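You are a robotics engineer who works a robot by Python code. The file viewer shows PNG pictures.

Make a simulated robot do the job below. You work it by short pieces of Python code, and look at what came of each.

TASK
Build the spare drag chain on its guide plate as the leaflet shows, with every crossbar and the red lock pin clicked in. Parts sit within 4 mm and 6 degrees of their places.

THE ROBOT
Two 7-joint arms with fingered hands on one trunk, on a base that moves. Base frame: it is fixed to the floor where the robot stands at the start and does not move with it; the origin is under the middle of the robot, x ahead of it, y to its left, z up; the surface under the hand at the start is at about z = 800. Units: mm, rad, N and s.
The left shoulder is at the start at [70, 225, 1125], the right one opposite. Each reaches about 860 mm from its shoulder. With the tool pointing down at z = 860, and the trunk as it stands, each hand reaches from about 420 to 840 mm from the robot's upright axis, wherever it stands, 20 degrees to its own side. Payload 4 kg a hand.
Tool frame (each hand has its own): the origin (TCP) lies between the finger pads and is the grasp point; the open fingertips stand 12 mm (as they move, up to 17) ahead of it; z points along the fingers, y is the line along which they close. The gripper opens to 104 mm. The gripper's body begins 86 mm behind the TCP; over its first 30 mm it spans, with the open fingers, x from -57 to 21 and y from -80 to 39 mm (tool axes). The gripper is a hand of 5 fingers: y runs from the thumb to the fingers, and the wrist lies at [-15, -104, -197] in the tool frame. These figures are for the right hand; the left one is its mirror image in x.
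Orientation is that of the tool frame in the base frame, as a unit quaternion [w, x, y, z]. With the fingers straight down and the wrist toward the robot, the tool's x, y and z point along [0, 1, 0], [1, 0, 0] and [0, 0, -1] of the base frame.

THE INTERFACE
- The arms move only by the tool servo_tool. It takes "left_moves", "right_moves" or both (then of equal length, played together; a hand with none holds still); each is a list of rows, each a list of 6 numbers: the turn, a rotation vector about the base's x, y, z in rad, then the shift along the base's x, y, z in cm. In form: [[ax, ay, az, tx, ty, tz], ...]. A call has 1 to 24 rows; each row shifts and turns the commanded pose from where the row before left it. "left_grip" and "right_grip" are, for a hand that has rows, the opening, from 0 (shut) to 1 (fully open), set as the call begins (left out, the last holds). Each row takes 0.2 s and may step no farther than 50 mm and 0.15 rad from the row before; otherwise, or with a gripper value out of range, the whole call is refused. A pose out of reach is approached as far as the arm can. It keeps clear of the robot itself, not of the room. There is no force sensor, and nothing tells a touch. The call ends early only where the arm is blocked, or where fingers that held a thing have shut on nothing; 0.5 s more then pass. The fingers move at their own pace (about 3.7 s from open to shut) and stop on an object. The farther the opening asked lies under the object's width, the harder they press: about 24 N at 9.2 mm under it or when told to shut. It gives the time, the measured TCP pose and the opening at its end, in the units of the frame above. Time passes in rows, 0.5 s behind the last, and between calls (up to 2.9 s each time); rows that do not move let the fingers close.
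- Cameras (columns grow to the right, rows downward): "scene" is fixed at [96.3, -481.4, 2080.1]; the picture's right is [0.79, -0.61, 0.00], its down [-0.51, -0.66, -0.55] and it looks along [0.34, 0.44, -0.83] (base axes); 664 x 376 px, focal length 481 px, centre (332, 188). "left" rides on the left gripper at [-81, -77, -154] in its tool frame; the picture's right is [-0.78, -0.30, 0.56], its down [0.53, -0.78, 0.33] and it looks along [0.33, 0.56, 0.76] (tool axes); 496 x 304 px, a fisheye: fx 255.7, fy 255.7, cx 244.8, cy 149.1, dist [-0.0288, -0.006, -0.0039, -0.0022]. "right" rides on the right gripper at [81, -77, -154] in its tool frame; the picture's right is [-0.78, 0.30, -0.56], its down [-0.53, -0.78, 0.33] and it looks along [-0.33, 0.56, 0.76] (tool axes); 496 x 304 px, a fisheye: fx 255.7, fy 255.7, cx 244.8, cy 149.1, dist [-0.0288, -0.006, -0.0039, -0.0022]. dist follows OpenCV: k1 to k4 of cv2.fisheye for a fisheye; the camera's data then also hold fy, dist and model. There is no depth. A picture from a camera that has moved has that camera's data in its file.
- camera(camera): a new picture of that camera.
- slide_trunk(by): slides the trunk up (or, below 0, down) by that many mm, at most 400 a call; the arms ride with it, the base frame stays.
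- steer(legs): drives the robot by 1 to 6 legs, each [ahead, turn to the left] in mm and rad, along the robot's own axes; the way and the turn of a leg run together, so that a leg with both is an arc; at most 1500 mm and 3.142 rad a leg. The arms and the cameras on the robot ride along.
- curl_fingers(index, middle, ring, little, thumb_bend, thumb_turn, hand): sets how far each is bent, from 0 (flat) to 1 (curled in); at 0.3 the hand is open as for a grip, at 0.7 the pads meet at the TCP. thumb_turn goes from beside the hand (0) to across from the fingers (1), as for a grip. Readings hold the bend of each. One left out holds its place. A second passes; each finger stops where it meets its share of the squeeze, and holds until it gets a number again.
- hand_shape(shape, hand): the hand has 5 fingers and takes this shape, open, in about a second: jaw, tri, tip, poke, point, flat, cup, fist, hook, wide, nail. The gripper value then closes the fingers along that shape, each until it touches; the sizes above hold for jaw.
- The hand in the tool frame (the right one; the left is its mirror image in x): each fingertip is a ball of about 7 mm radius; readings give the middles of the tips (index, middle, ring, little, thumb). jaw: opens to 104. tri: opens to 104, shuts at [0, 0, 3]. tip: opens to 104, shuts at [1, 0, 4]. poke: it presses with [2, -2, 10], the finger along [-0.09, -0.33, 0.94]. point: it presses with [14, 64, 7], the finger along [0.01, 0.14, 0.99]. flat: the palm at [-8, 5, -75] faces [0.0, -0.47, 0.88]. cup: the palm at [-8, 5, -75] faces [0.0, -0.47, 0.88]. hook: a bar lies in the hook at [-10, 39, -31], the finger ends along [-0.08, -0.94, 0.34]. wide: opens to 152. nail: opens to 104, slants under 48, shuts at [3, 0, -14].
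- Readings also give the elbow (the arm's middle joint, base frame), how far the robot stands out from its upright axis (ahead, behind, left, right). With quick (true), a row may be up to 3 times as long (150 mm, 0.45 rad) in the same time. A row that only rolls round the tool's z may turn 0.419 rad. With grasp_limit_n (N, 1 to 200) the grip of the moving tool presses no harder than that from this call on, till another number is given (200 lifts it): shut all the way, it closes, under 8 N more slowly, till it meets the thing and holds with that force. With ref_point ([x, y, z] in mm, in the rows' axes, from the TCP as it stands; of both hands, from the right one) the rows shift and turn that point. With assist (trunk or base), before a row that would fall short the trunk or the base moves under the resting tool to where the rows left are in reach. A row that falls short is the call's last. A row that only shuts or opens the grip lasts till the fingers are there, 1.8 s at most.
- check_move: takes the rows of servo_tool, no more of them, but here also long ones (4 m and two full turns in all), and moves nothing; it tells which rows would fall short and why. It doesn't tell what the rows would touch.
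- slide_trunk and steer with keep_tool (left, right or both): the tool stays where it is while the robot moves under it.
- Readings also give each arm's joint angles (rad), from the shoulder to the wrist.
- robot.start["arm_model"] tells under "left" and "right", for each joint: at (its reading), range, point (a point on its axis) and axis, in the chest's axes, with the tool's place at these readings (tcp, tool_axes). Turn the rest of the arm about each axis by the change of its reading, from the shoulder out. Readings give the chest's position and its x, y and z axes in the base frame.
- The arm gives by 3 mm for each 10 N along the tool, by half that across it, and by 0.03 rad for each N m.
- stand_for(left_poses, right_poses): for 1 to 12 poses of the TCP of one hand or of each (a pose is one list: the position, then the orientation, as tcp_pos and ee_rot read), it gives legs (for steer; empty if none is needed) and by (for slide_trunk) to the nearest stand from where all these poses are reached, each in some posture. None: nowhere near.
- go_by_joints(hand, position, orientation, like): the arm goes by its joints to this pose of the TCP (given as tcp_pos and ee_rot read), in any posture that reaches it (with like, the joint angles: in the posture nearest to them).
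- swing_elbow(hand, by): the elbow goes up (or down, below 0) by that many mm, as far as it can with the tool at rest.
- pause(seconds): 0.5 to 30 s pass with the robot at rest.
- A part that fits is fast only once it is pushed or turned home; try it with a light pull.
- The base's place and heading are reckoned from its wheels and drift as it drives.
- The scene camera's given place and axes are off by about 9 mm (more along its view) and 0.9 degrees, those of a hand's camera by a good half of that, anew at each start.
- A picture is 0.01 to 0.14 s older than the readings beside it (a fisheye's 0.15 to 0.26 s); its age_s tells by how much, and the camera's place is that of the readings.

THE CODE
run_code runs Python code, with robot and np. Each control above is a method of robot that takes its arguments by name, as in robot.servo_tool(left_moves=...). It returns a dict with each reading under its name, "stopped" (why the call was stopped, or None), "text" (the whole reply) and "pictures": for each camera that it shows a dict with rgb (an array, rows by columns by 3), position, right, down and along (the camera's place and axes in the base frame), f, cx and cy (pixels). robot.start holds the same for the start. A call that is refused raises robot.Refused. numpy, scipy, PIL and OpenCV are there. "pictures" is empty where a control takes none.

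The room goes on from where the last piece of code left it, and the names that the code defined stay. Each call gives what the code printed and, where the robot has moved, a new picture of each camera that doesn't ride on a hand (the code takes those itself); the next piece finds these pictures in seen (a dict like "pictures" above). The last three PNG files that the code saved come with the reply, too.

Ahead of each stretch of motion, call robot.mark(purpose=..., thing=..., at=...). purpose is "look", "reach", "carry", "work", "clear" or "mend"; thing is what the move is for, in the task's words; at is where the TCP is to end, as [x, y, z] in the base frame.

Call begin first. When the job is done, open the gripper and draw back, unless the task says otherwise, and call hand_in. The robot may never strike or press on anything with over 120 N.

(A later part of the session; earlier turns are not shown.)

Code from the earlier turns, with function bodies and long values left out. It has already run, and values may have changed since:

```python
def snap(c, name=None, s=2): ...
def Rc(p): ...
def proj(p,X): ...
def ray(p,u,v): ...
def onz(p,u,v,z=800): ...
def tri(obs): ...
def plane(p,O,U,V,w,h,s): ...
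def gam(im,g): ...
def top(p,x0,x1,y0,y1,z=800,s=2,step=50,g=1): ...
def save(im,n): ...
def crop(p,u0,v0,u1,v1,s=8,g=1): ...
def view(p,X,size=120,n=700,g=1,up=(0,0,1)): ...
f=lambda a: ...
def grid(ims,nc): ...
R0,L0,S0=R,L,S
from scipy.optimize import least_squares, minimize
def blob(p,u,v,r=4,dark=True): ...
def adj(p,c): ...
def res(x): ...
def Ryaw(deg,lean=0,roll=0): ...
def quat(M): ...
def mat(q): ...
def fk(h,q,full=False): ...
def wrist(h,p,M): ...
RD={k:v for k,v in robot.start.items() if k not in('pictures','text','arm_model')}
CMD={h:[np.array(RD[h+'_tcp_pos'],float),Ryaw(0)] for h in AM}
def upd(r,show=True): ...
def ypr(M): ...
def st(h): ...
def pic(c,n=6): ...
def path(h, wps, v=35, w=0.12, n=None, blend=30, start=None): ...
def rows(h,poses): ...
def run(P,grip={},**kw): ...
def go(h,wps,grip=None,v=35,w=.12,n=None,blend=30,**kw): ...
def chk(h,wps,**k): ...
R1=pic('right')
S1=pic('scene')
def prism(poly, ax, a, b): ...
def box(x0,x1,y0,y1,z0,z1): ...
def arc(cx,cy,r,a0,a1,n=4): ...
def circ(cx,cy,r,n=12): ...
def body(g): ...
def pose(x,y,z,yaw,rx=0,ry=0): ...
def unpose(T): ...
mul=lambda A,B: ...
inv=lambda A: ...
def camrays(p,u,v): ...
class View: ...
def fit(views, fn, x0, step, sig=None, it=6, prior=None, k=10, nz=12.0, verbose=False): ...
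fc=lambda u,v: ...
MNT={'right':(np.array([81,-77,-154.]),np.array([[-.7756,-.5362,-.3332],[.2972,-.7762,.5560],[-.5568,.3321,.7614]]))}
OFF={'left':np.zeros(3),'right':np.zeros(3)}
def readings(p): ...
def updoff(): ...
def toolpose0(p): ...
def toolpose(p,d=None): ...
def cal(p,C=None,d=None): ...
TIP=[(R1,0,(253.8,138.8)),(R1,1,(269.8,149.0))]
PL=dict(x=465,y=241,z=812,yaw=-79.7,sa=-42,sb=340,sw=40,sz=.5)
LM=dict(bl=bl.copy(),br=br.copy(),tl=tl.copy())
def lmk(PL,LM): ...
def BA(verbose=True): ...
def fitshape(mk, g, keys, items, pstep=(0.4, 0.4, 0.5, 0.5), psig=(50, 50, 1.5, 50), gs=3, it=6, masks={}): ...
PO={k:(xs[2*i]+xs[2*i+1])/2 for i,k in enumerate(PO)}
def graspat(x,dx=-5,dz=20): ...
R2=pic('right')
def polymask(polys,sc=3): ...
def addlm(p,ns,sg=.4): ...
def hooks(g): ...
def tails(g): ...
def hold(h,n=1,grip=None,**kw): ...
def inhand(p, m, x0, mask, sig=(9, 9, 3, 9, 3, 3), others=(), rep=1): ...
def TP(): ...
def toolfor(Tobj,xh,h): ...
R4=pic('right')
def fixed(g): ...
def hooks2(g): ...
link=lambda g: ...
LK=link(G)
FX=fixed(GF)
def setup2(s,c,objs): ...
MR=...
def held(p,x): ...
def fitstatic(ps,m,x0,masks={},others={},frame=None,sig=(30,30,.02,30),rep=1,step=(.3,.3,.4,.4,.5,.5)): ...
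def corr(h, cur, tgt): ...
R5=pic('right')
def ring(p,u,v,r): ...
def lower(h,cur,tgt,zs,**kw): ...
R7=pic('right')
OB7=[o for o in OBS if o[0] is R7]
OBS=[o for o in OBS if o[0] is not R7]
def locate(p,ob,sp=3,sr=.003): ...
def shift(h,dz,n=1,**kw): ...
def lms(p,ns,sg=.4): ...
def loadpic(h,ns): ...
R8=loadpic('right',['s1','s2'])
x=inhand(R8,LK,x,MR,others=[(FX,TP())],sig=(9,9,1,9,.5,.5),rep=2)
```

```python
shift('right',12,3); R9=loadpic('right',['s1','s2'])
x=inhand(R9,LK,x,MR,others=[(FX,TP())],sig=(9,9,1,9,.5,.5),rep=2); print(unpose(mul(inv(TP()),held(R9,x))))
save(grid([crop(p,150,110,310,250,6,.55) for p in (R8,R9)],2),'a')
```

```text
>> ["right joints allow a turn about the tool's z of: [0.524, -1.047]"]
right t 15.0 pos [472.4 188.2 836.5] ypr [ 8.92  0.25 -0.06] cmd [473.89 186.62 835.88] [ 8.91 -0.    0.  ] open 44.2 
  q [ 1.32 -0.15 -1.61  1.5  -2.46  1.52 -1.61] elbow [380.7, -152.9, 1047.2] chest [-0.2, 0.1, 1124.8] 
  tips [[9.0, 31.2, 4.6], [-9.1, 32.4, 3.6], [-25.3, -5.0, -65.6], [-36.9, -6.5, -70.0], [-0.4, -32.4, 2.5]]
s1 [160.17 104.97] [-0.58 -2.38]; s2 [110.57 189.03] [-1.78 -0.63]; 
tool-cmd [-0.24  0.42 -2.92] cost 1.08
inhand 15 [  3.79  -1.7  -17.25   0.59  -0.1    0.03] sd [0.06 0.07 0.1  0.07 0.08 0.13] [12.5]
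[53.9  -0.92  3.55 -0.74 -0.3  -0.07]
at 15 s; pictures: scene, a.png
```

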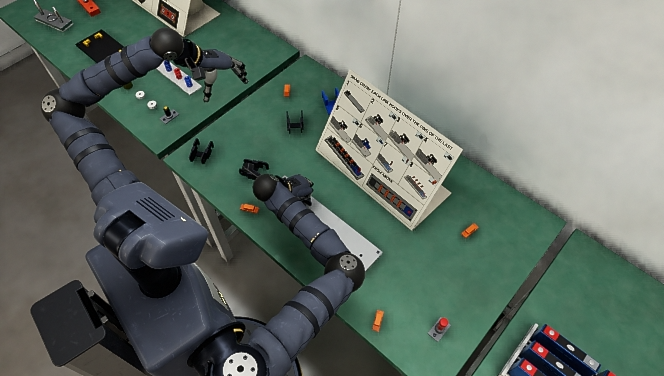

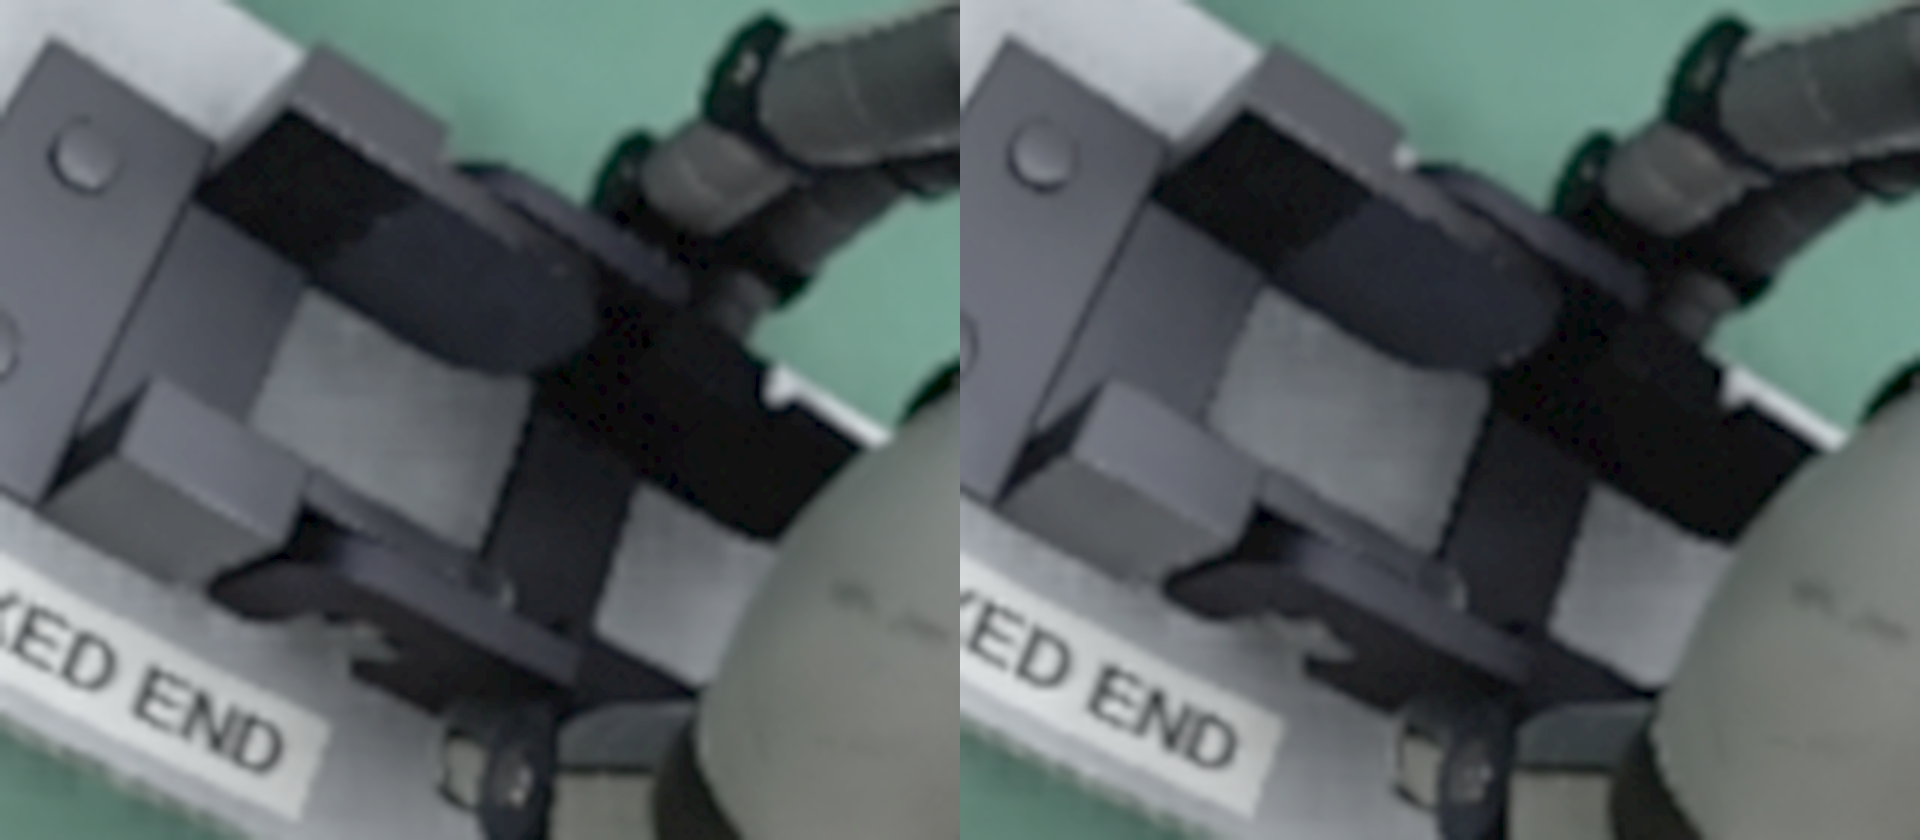

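```python
shift('right',3,1); R10=loadpic('right',['s1','s2'])
x=inhand(R10,LK,x,MR,others=[(FX,TP())],sig=(9,9,1,9,.5,.5),rep=2); print(unpose(mul(inv(TP()),held(R10,x))))
save(grid([crop(p,150,110,310,250,6,.55) for p in (R9,R10)],2),'a')
```

```text
>> ["right joints allow a turn about the tool's z of: [0.524, -1.047]"]
right t 15.5 pos [472.5 187.7 840. ] ypr [ 9.08  0.25 -0.06] cmd [473.89 186.62 838.88] [ 8.91 -0.    0.  ] open 44.5 
  q [ 1.33 -0.15 -1.61  1.5  -2.45  1.52 -1.61] elbow [383.3, -154.1, 1049.1] chest [-0.4, 0.1, 1125.0] 
  tips [[9.0, 31.2, 4.6], [-9.3, 30.7, 4.0], [-25.3, -5.0, -65.6], [-36.9, -6.5, -70.0], [-0.4, -32.4, 2.5]]
s1 [158.88 106.24] [-0.36 -1.98]; s2 [109.88 189.18] [-1.56 -0.38]; 
tool-cmd [-0.38  0.23 -2.59] cost 0.9
inhand 16 [  4.    -1.86 -16.68   0.51   0.64  -1.45] sd [0.05 0.06 0.09 0.06 0.08 0.12] [12.9]
[54.27 -1.25  7.45 -0.74  0.4  -1.54]
at 16 s; pictures: scene, a.png
```

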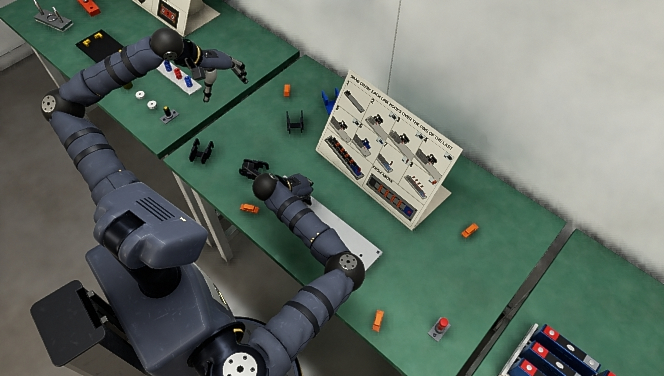

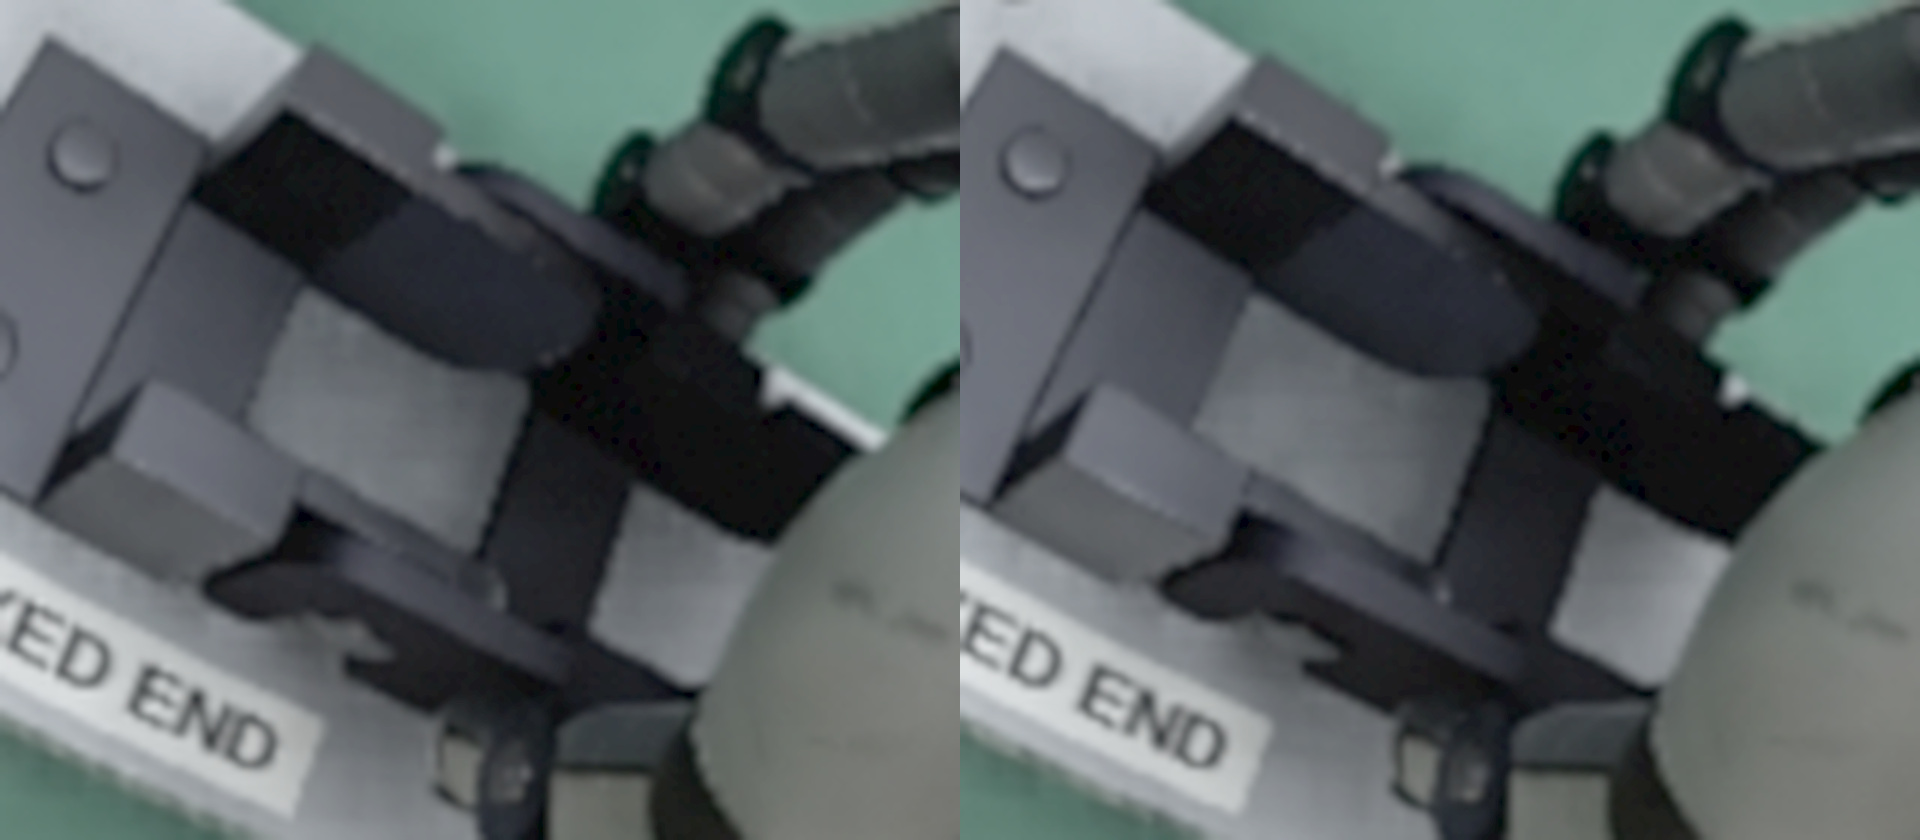

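```python
robot.mark(purpose='carry',thing='first chain link',at=[474,186,833])
p,M=CMD['right']; q=p+TP()[1]@[.7,.5,0]; M2=Ryaw(9.4)
r=run({'right':[(np.r_[q[:2],z],M2) for z in(837,834,831)]})
R11=loadpic('right',['s1','s2'])
x=inhand(R11,LK,x,MR,others=[(FX,TP())],sig=(9,9,1,9,.5,.5),rep=2); print(unpose(mul(inv(TP()),held(R11,x))))
print(Ryaw(70,-30)[:,2])
for yw,ln in[(70,-30),(60,-35),(80,-30)]:
    chk('right',[(CMD['right'][0]+[0,0,60],None),([560,0,900],Ryaw(yw*.6,ln*.6)),([622,-115,895],Ryaw(yw,ln))])
    T=mul((np.array([622,-115,895.]),Ryaw(yw,ln)),MNT['right']); cc=dict(R1); cc['position']=T[0]; cc['right'],cc['down'],cc['along']=T[1].T
    print(T[0],proj(cc,[TP()[0]+TP()[1]@[s,0,30] for s in(0,84,196,310)]).round().tolist())
```

```text
>> ["right joints allow a turn about the tool's z of: [0.524, -1.047]"]
right t 16.4 pos [473.2 186.2 834.4] ypr [ 9.65 -0.1   0.24] cmd [474.5  186.02 831.  ] [ 9.4 -0.   0. ] open 43.7 
  q [ 1.32 -0.15 -1.62  1.51 -2.46  1.5  -1.61] elbow [381.2, -155.8, 1046.4] chest [-0.6, 0.1, 1125.0] 
  tips [[9.0, 31.2, 4.6], [-9.3, 30.7, 4.0], [-25.3, -5.0, -65.6], [-36.9, -6.5, -70.0], [-0.4, -32.4, 2.5]]
s1 [160.46 102.18] [-0.82  0.88]; s2 [109.15 185.34] [-0.81  1.64]; 
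tool-cmd [-0.69  0.61  2.78] cost 0.17
inhand 17 [  2.62  -2.36 -16.61   0.07   0.15   2.24] sd [0.05 0.06 0.08 0.06 0.08 0.12] [12.7]
[53.06 -1.33  4.98 -0.56  0.26  2.54]
[ 0.17  0.47 -0.87]
every row is in reach
right fingertips at the last pose, as now bent (base frame): [[623.0, -84.0, 909.0], [640.0, -90.0, 909.0], [632.0, -158.0, 952.0], [642.0, -165.0, 954.0], [612.0, -139.0, 878.0]]
[ 496.74 -222.32  989.87] [[103.0, 27.0], [100.0, 45.0], [96.0, 83.0], [93.0, 157.0]]
every row is in reach
right fingertips at the last pose, as now bent (base frame): [[628.0, -86.0, 911.0], [643.0, -95.0, 911.0], [622.0, -163.0, 948.0], [631.0, -172.0, 951.0], [610.0, -136.0, 876.0]]
[ 476.15 -205.62  976.98] [[66.0, 30.0], [65.0, 49.0], [67.0, 90.0], [80.0, 173.0]]
every row is in reach
right fingertips at the last pose, as now bent (base frame): [[617.0, -85.0, 909.0], [635.0, -88.0, 909.0], [639.0, -156.0, 951.0], [651.0, -160.0, 954.0], [617.0, -140.0, 878.0]]
[ 517.28 -242.44  989.87] [[133.0, 38.0], [128.0, 53.0], [119.0, 85.0], [106.0, 147.0]]
at 16 s; pictures: scene
```

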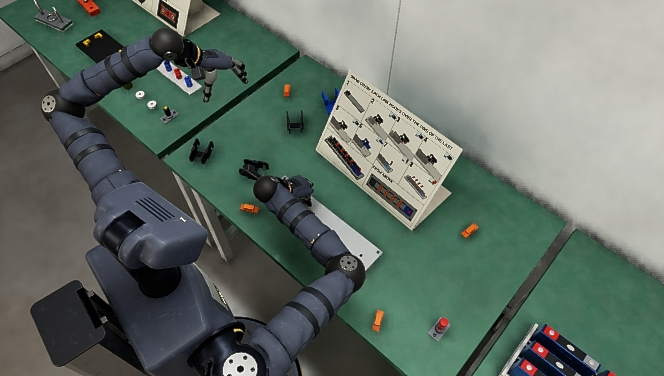

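```python
x=inhand(R11,LK,[3.9,-1.2,-17.4,.6,0,0],MR,others=[(FX,mul(TP(),pose(-1,0,0,0)))],sig=(9,9,1,9,.5,.5),rep=2); print(unpose(mul(inv(TP()),held(R11,x))))
save(grid([crop(p,150,110,310,250,6,.55) for p in (R7,R11)],2),'a')
```

```text
inhand 17 [  2.59  -2.41 -16.57   0.08  -0.07   2.31] sd [0.05 0.06 0.08 0.06 0.08 0.11] [12.3]
[53.03 -1.38  5.02 -0.55  0.04  2.61]
at 16 s; pictures: a.png
```

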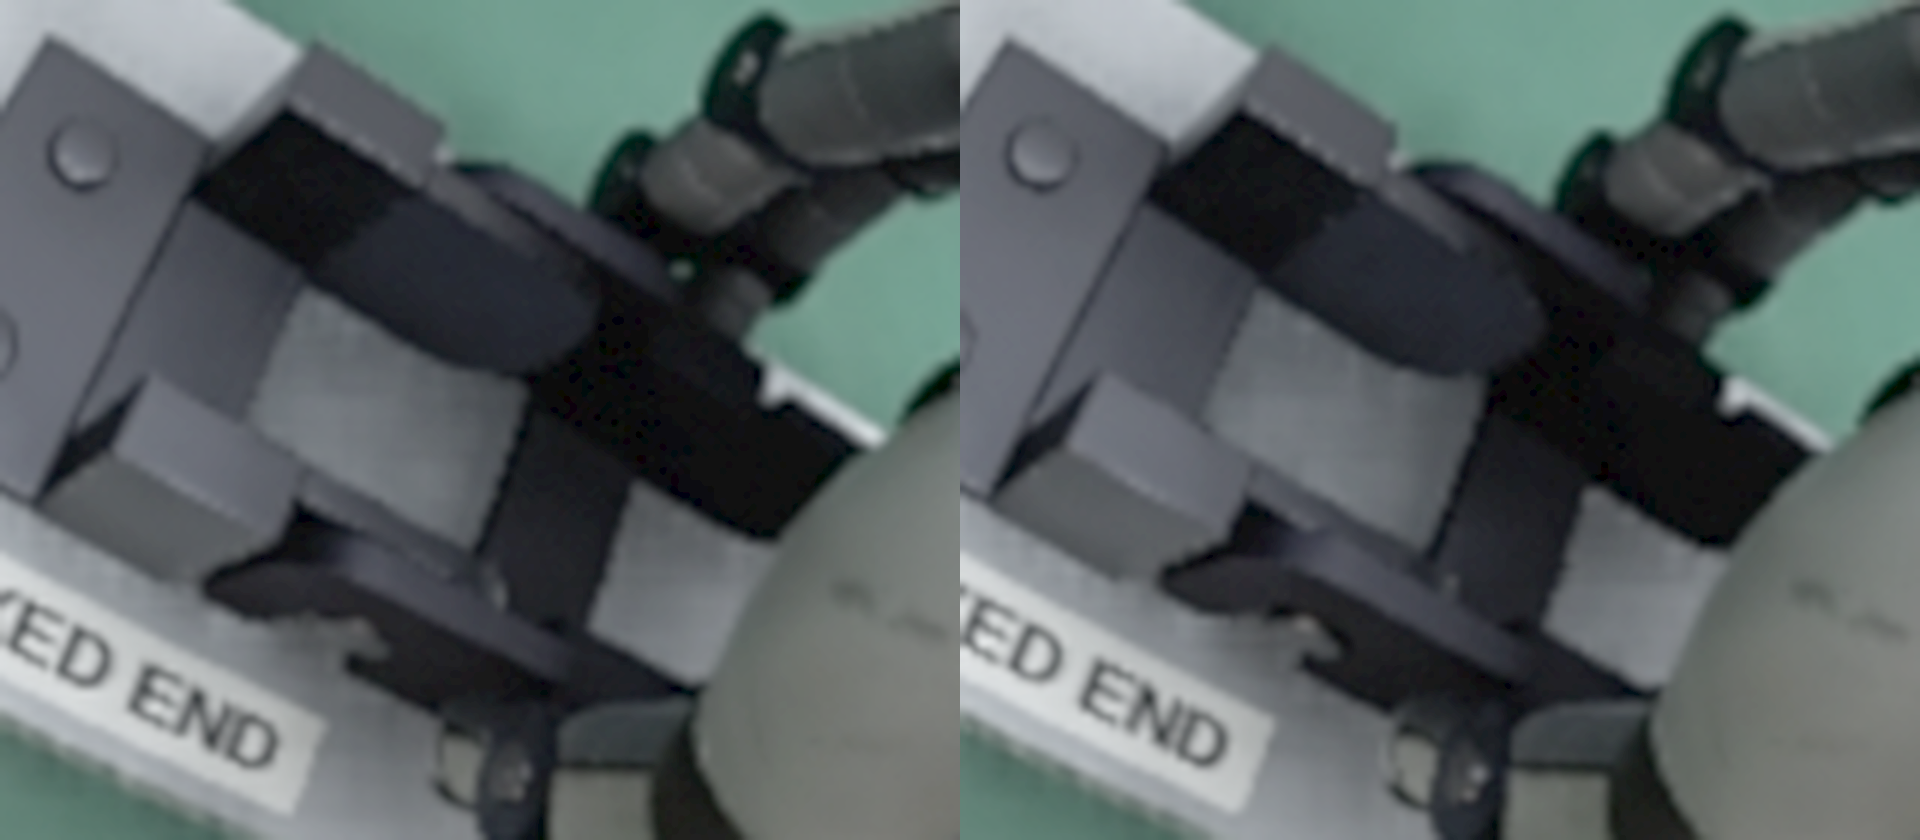

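```python
robot.mark(purpose='clear',thing='first chain link',at=[474,186,833])
r=hold('right',1,grip=.68)
R12=loadpic('right',['s1','s2'])
MRo=polymask([[(1488,912),(640,912),(640,700),(690,698),(740,705),(775,690),(790,650),(820,595),(870,550),(900,530),(900,490),(945,480),(935,420),(880,455),(835,495),(820,492),(790,452),(740,418),(760,375),(830,315),(980,290),(1488,560)]])
x=inhand(R12,LK,[3.9,-1.2,-17.4,.6,0,0],MRo,others=[(FX,mul(TP(),pose(-1,0,0,0)))],sig=(9,9,1,9,.5,.5),rep=2); print(unpose(mul(inv(TP()),held(R12,x))))
save(grid([crop(p,150,110,310,250,6,.55) for p in (R7,R12)],2),'a')
```

```text
>> ["right joints allow a turn about the tool's z of: [0.524, -1.047]"]
right t 17.9 pos [473.7 187.2 832.9] ypr [ 9.41 -0.19  0.31] cmd [474.5  186.02 831.  ] [ 9.4 -0.   0. ] open 71.6 
  q [ 1.32 -0.15 -1.62  1.5  -2.47  1.5  -1.6 ] elbow [381.9, -155.1, 1041.8] chest [0.0, 0.4, 1125.0] 
  tips [[9.0, 42.0, 4.0], [-9.2, 42.2, 4.7], [-25.0, -6.4, -57.9], [-37.6, -8.0, -62.3], [-0.3, -44.5, 3.3]]
s1 [160.52 102.48] [-0.94 -0.59]; s2 [109.   187.36] [-1.32  0.39]; 
tool-cmd [ 0.32  0.55 -0.7 ] cost 0.31
inhand 18 [  3.26  -2.12 -15.8    0.99  -0.13   0.42] sd [0.06 0.07 0.09 0.07 0.08 0.13] [12.3]
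[53.93 -0.11  2.31  0.07  0.06  0.71]
at 18 s; pictures: scene, a.png
```

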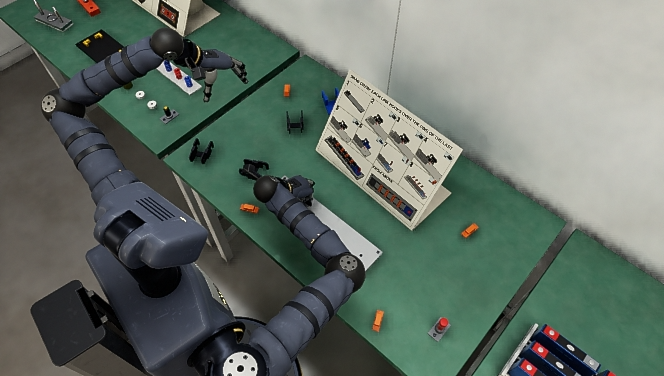

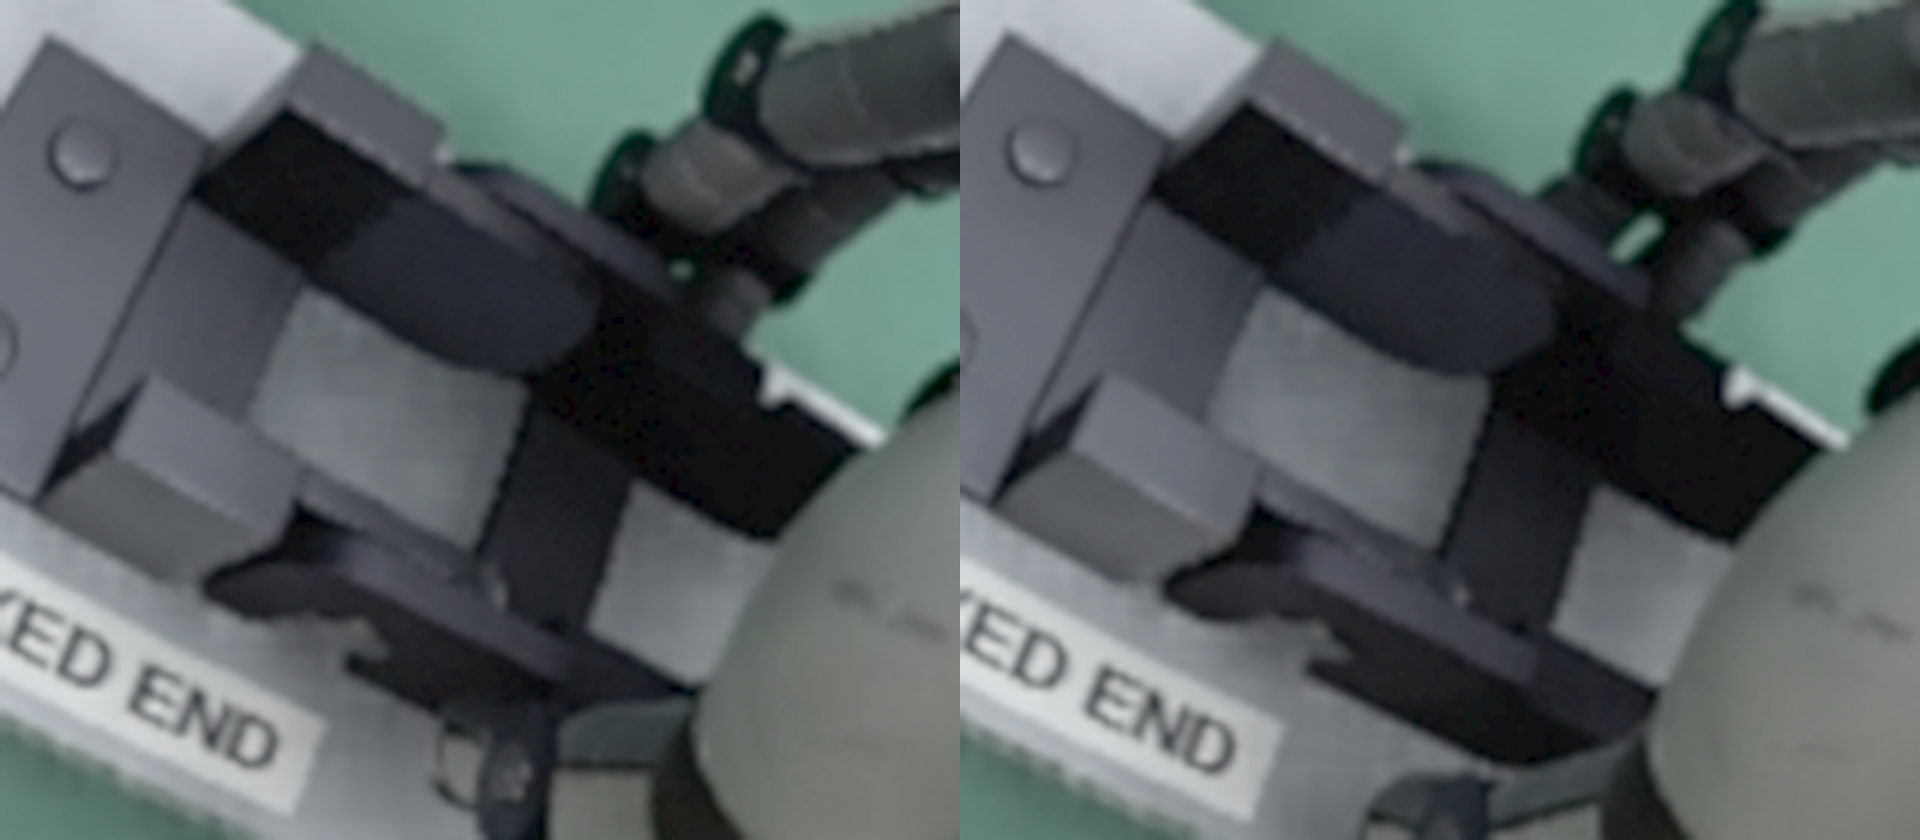

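```python
ZT=PL['z']-12+2
PO['A']=fitstatic([R4,L0,R12],LK,[434.7,372.5,ZT,125.5],sig=(30,30,5,30))
gA=graspat(PO['A']); hA=(gA[0]+[0,0,70],gA[1])
robot.mark(purpose='reach',thing='second chain link',at=gA[0].round().tolist())
upd(robot.hand_shape(shape='tri',hand='left'))
pl_=path('left',[([436,400,1030],Ryaw(-75)),hA],w=.115,n=24)
pr_=path('right',[(CMD['right'][0]+[0,0,60],None),([555,0,900],Ryaw(45,-18)),([620,-112,897],Ryaw(72,-30))],n=16)
pr_=pr_+[pr_[-1]]*8
print(robot.check_move(left_moves=rows('left',pl_),right_moves=rows('right',pr_))['text'])
r=run({'left':pl_,'right':pr_},{'left':.85})
L7=pic('left');R13=pic('right');S7=pic('scene')
save(crop(L7,0,0,496,304,3,.6),'a');save(crop(R13,0,0,496,304,3,.6),'b')
```

```text
static [7, 1, 18] [434.58 371.52 801.42 125.47] [5.4, 4.8, 5.7]
every row is in reach
left fingertips at the last pose, as now bent (base frame): [[386.0, 341.0, 888.0], [395.0, 327.0, 887.0], [458.0, 352.0, 944.0], [466.0, 344.0, 948.0], [486.0, 403.0, 889.0]]
right fingertips at the last pose, as now bent (base frame): [[623.0, -72.0, 916.0], [640.0, -77.0, 916.0], [633.0, -151.0, 943.0], [642.0, -158.0, 948.0], [608.0, -146.0, 874.0]]
>> ["left joints allow a turn about the tool's z of: [1.047, -2.269]", "right joints allow a turn about the tool's z of: [0.698, -1.047]"]
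left t 24.6 pos [437.6 367.1 891.2] ypr [-144.51   -0.05    0.15] cmd [437.48 367.45 891.42] [-144.53   -0.      0.  ] open 89.3 
  q [-1.03  2.22  0.6   1.48  2.48 -1.55 -2.35] elbow [258.4, 484.1, 1218.6] chest [0.0, 0.2, 1124.5] 
  tips [[-9.4, 50.5, 3.8], [9.1, 50.7, 4.4], [24.8, -6.7, -54.9], [36.0, -7.8, -62.3], [0.2, -52.3, 2.9]]
right t 24.6 pos [ 619.6 -110.7  899.5] ypr [ 71.91 -29.94  -0.05] cmd [ 620. -112.  897.] [ 72. -30.   0.] open 71.6 
  q [ 1.9   0.56 -2.56  1.37 -2.44 -0.73 -2.15] elbow [345.7, -391.3, 1202.8] chest [0.0, 0.2, 1124.5] 
  tips [[9.0, 42.0, 4.0], [-9.2, 42.2, 4.7], [-25.1, -6.6, -55.0], [-35.8, -7.9, -61.3], [-0.3, -44.5, 3.3]]
at 25 s; pictures: scene, a.png, b.png
```

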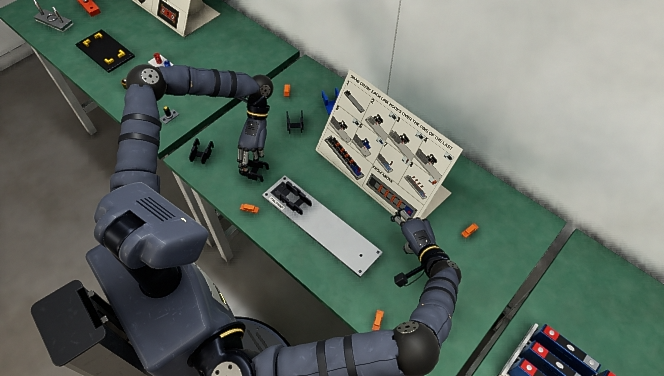

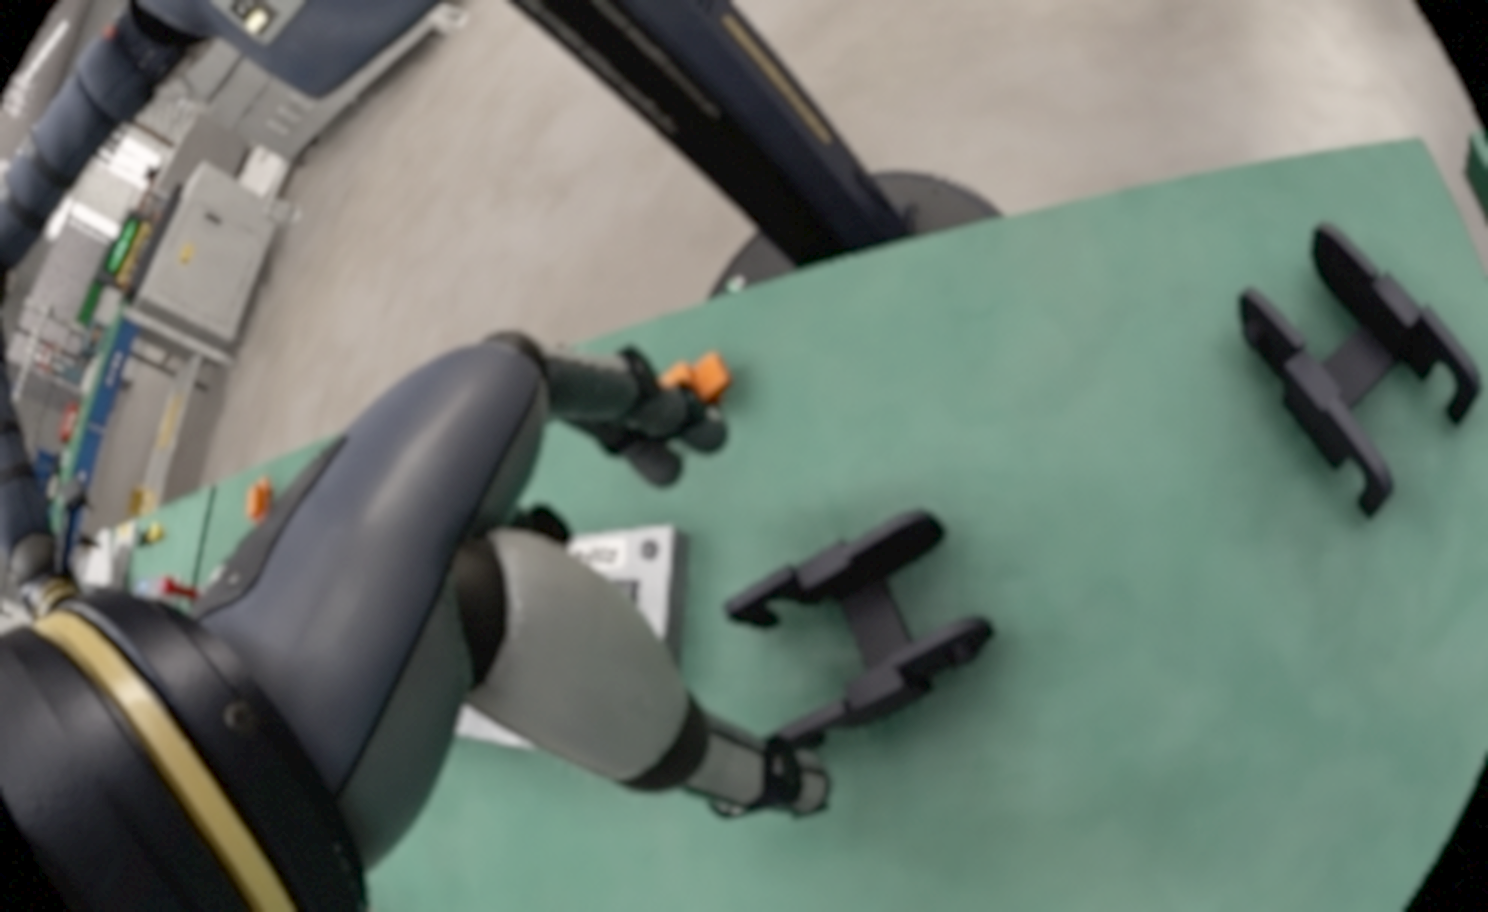

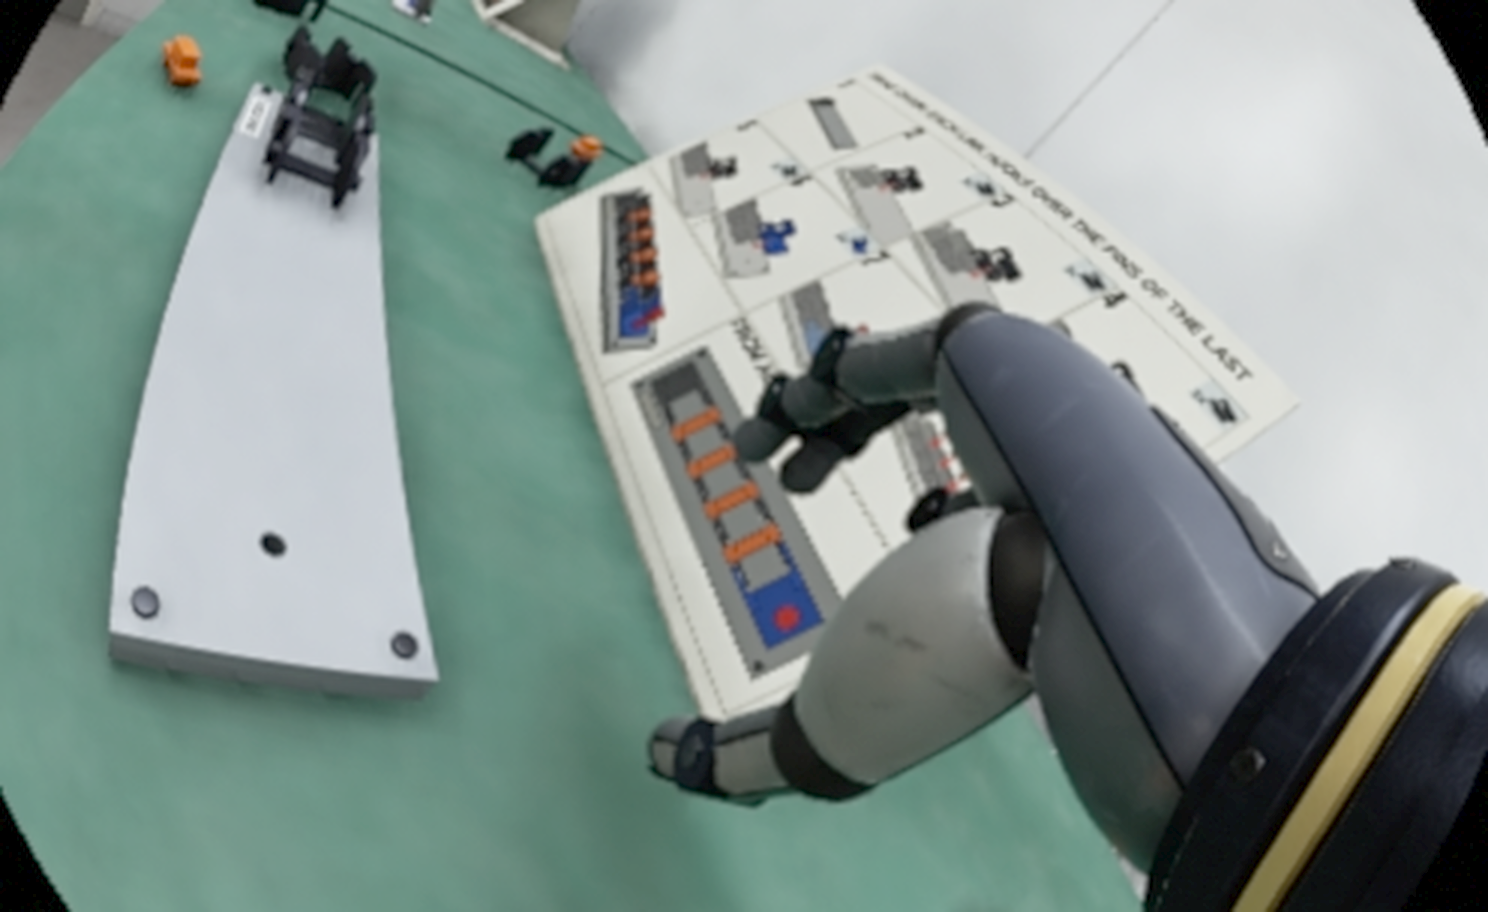

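```python
addlm(R13,['s3','s4','hole']); addlm(L7,['s2'])
OBS+=[(R13,'bl',(f(534),f(218)),.7),(R13,'tl',(f(878),f(65)),1),(R13,'c3',(f(438),f(680)),.6),(R13,'c4',(f(109),f(631)),.6),(R13,'s2',(f(266),f(91)),.6),(L7,'c2',(f(673),f(526)),.7)]
save(grid([crop(L7,195,120,255,175,10,.6),crop(R13,235,120,295,175,10,.6),crop(L7,190,165,240,205,10,.8),crop(R13,75,15,135,75,10,.6)],3),'a')
ML=polymask([[(0,912),(0,600),(190,600),(340,430),(500,320),(640,340),(735,420),(690,490),(570,510),(640,590),(700,690),(770,730),(835,750),(835,912)]])
LM['A']=np.array([434.6,371.5,816]);LM['B']=np.array([335,538,816.]);LM['C']=np.array([653,452,816.]);LM['D']=np.array([638.5,-219,816])
for k,ps in dict(A=[L0,S1,R4,L7],B=[L0,S1,L7],C=[S1,L0],D=[S0,R1,R2]).items():
    for p in ps:
        x=fitstatic([p],LK,[*PO[k][:2],801,PO[k][3]],masks={L7['id']:ML,R2['id']:MRo},sig=(30,30,.5,30),rep=2); OBS.append((p,k,proj(cal(p),x[:3]+[0,0,15]),.4))
T_=toolpose(L7);print(proj(cal(L7),np.array(L7['rd']['left_fingertips'])@T_[1].T+T_[0])[:2])
```

```text
s3 [134.58 216.73] [-0.22 -1.91]; s4 [ 48.35 202.66] [-0.29 -2.04]; hole [ 91.04 182.65] [-0.51 -1.5 ]; 
s2 [216.76 183.48] [-0.66 -0.65]; 
static [1] [434.16 372.74 800.7  125.29] [4.5]
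static [4] [434.26 371.1  800.68 125.38] [7.8]
static [7] [434.52 371.57 801.64 125.49] [5.4]
static [19] [435.62 372.96 800.05 125.01] [5.1]
static [1] [ 336.92  535.94  799.65 -139.9 ] [5.2]
static [4] [ 336.55  535.43  800.02 -139.96] [13.2]
static [19] [ 338.08  536.02  800.43 -140.99] [5.7]
static [4] [ 653.45  449.41  800.24 -122.84] [7.7]
static [1] [ 654.03  451.54  799.81 -123.84] [4.4]
static [0] [ 638.1  -219.74  800.9  -100.72] [7.7]
static [3] [ 638.55 -219.38  800.99 -100.81] [5.9]
static [5] [ 638.72 -218.96  801.52 -100.81] [4.7]
[[234.9  142.3 ]
 [219.54 153.58]]
at 25 s; pictures: a.png
```

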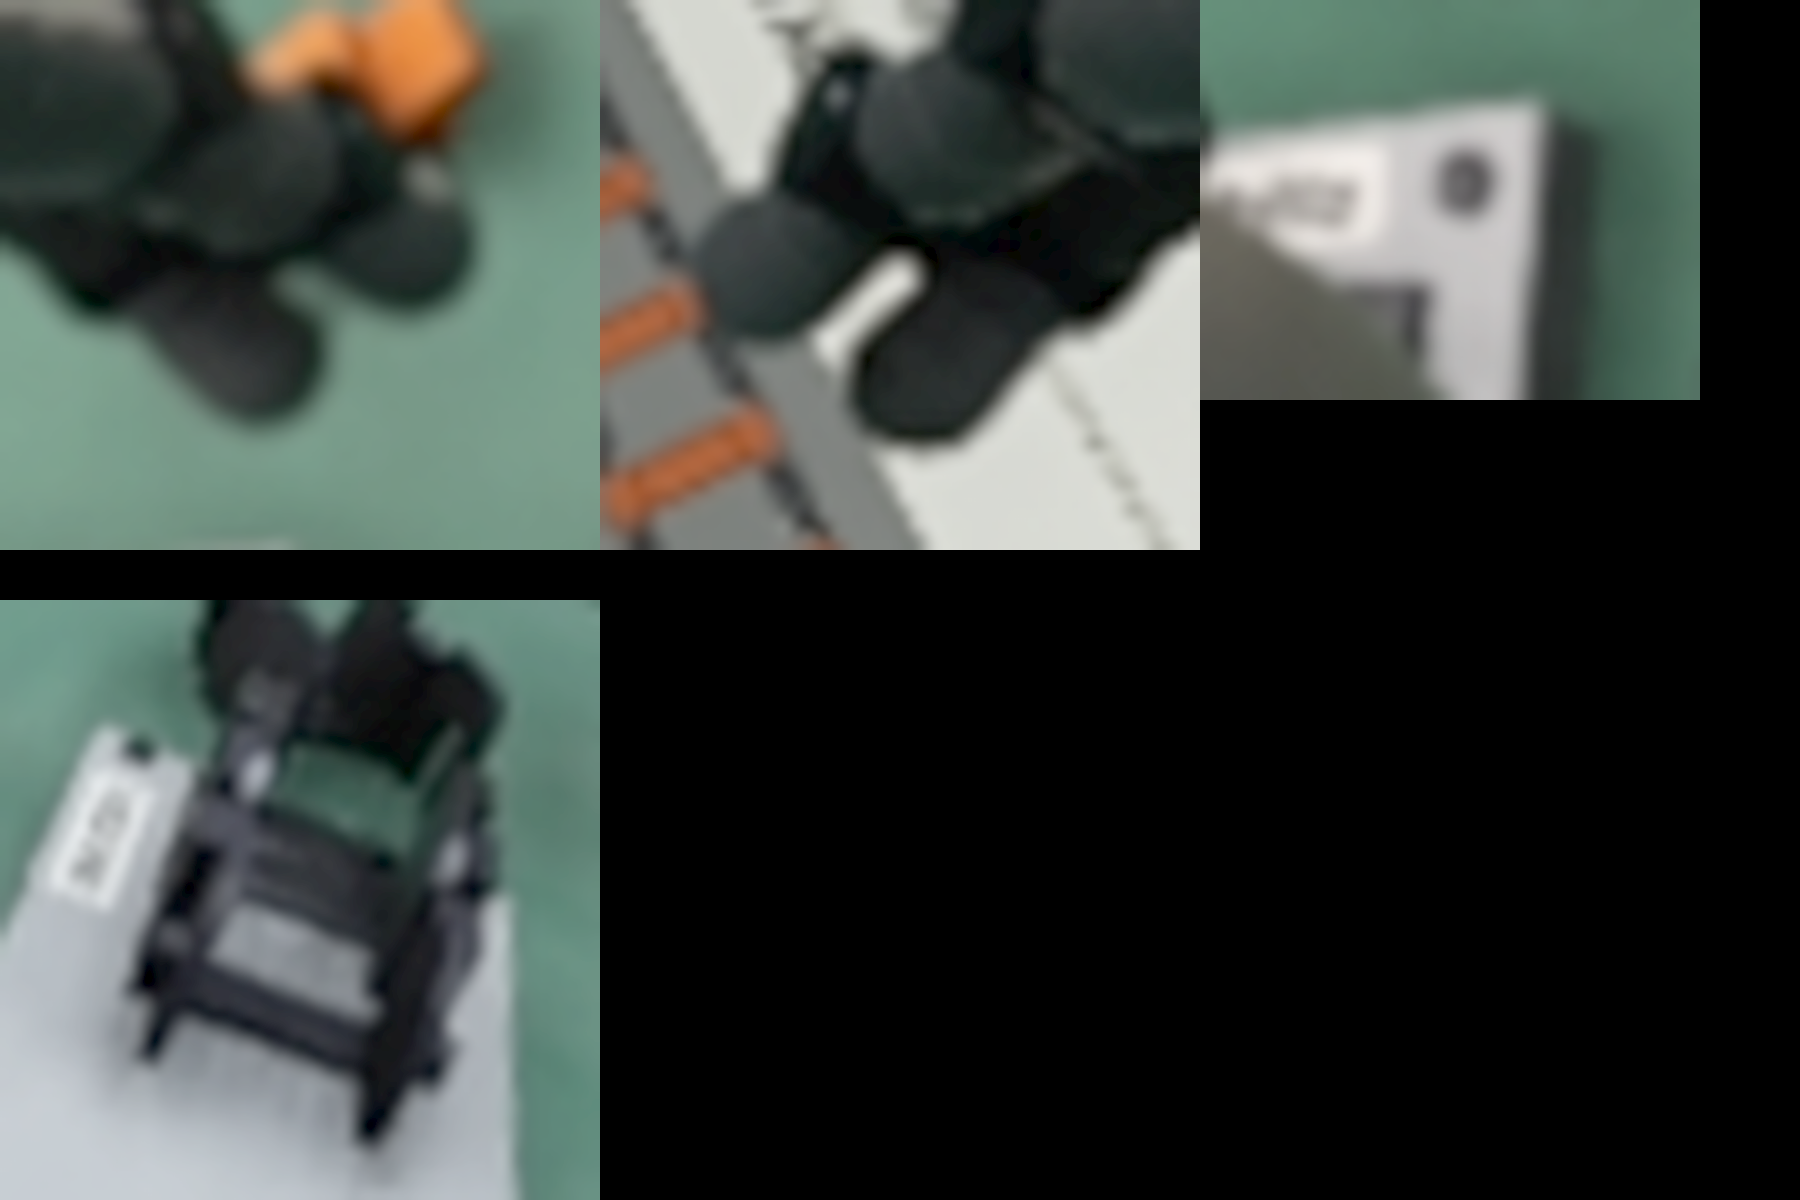

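```python
TIP+=[(L7,0,(234.8,143.9)),(L7,1,(220.2,155))]; TIP+=[(R13,0,(251.5,146.3)),(R13,1,(267,157.2))]
BA(); print({k:LM[k] for k in 'ABCD'}, 'plate thickness px', onz(cal(R13),f(438),f(680),PL['z']), [proj(cal(R13),lmk(PL,LM)['c3']-[0,0,t])*3+1 for t in(10,12,14)],[proj(cal(R13),lmk(PL,LM)['c4']-[0,0,t])*3+1 for t in(10,12,14)])
ZT=np.mean([LM[k][2] for k in 'ABD'])-15
PO['A']=fitstatic([L7],LK,[*PO['A'][:2],ZT,PO['A'][3]],masks={L7['id']:ML})
g=graspat(PO['A'],-4.5,19); g=(g[0]-OFF['left'],g[1])
r=go('left',[g],grip=.66,v=20)
L8=pic('left')
ML=polymask([[(0,912),(0,600),(190,600),(340,430),(500,320),(640,340),(735,420),(725,445),(680,465),(650,500),(570,510),(575,540),(650,600),(690,680),(740,700),(820,690),(835,750),(835,912)]])
x=inhand(L8,LK,[4.5,0,-19,0,0,0],ML,sig=(9,9,.1,9,.1,.1)); save(grid([crop(L8,160,100,340,280,5,.55),inhand.im],2),'a')
```

```text
cost 16.9 n 113
[[-0.84  0.01 -0.01  0.53  2.62  4.49]
 [ 0.08  0.31 -0.07  1.55 -2.94 -8.08]
 [-0.09  0.23  0.07 -3.22  0.96 -3.28]]
{'x': 462.95, 'y': 236.18, 'z': 813.16, 'yaw': -79.74, 'sa': -40.18, 'sb': 340.01, 'sw': 39.99, 'sz': 0.9} sd [0.46 0.55 0.72 0.08] bl [644.3  321.33 803.68]
[]
tips [-0.13 -0.95 -0.56  0.66  0.45 -0.46 -0.32 -0.33  0.01 -0.32  0.2   0.22]
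{'A': array([434.6 , 372.54, 814.79]), 'B': array([336.42, 536.14, 814.55]), 'C': array([654.21, 451.34, 813.6 ]), 'D': array([ 638.03, -219.3 ,  816.5 ])} plate thickness px [574.37 -99.54 813.16] [array([425.99, 695.17]), array([423.62, 698.18]), array([421.29, 701.16])] [array([108.18, 649.94]), array([107.95, 653.67]), array([107.74, 657.35])]
static [19] [434.84 372.71 800.28 125.1 ] [5.1]
>> ["left joints allow a turn about the tool's z of: [0.873, -2.443]"]
left t 26.2 pos [438.3 370.1 821.9] ypr [-144.92   -0.2     0.11] cmd [437.84 368.5  819.76] [-144.9   -0.     0. ] open 69.5 
  q [-1.16  2.29  0.51  1.42  2.53 -1.4  -2.48] elbow [284.2, 466.4, 1201.9] chest [0.5, -0.0, 1123.9] 
  tips [[-8.4, 40.7, 3.5], [9.1, 41.8, 3.6], [24.8, -6.7, -54.9], [37.3, -8.3, -60.4], [-0.3, -42.8, 2.6]]
inhand 22 [  4.12  -0.67 -18.95  -0.36  -0.03   0.51] sd [0.07 0.07 0.09 0.07 0.09 0.09] [5.7]
at 26 s; pictures: scene, a.png
```

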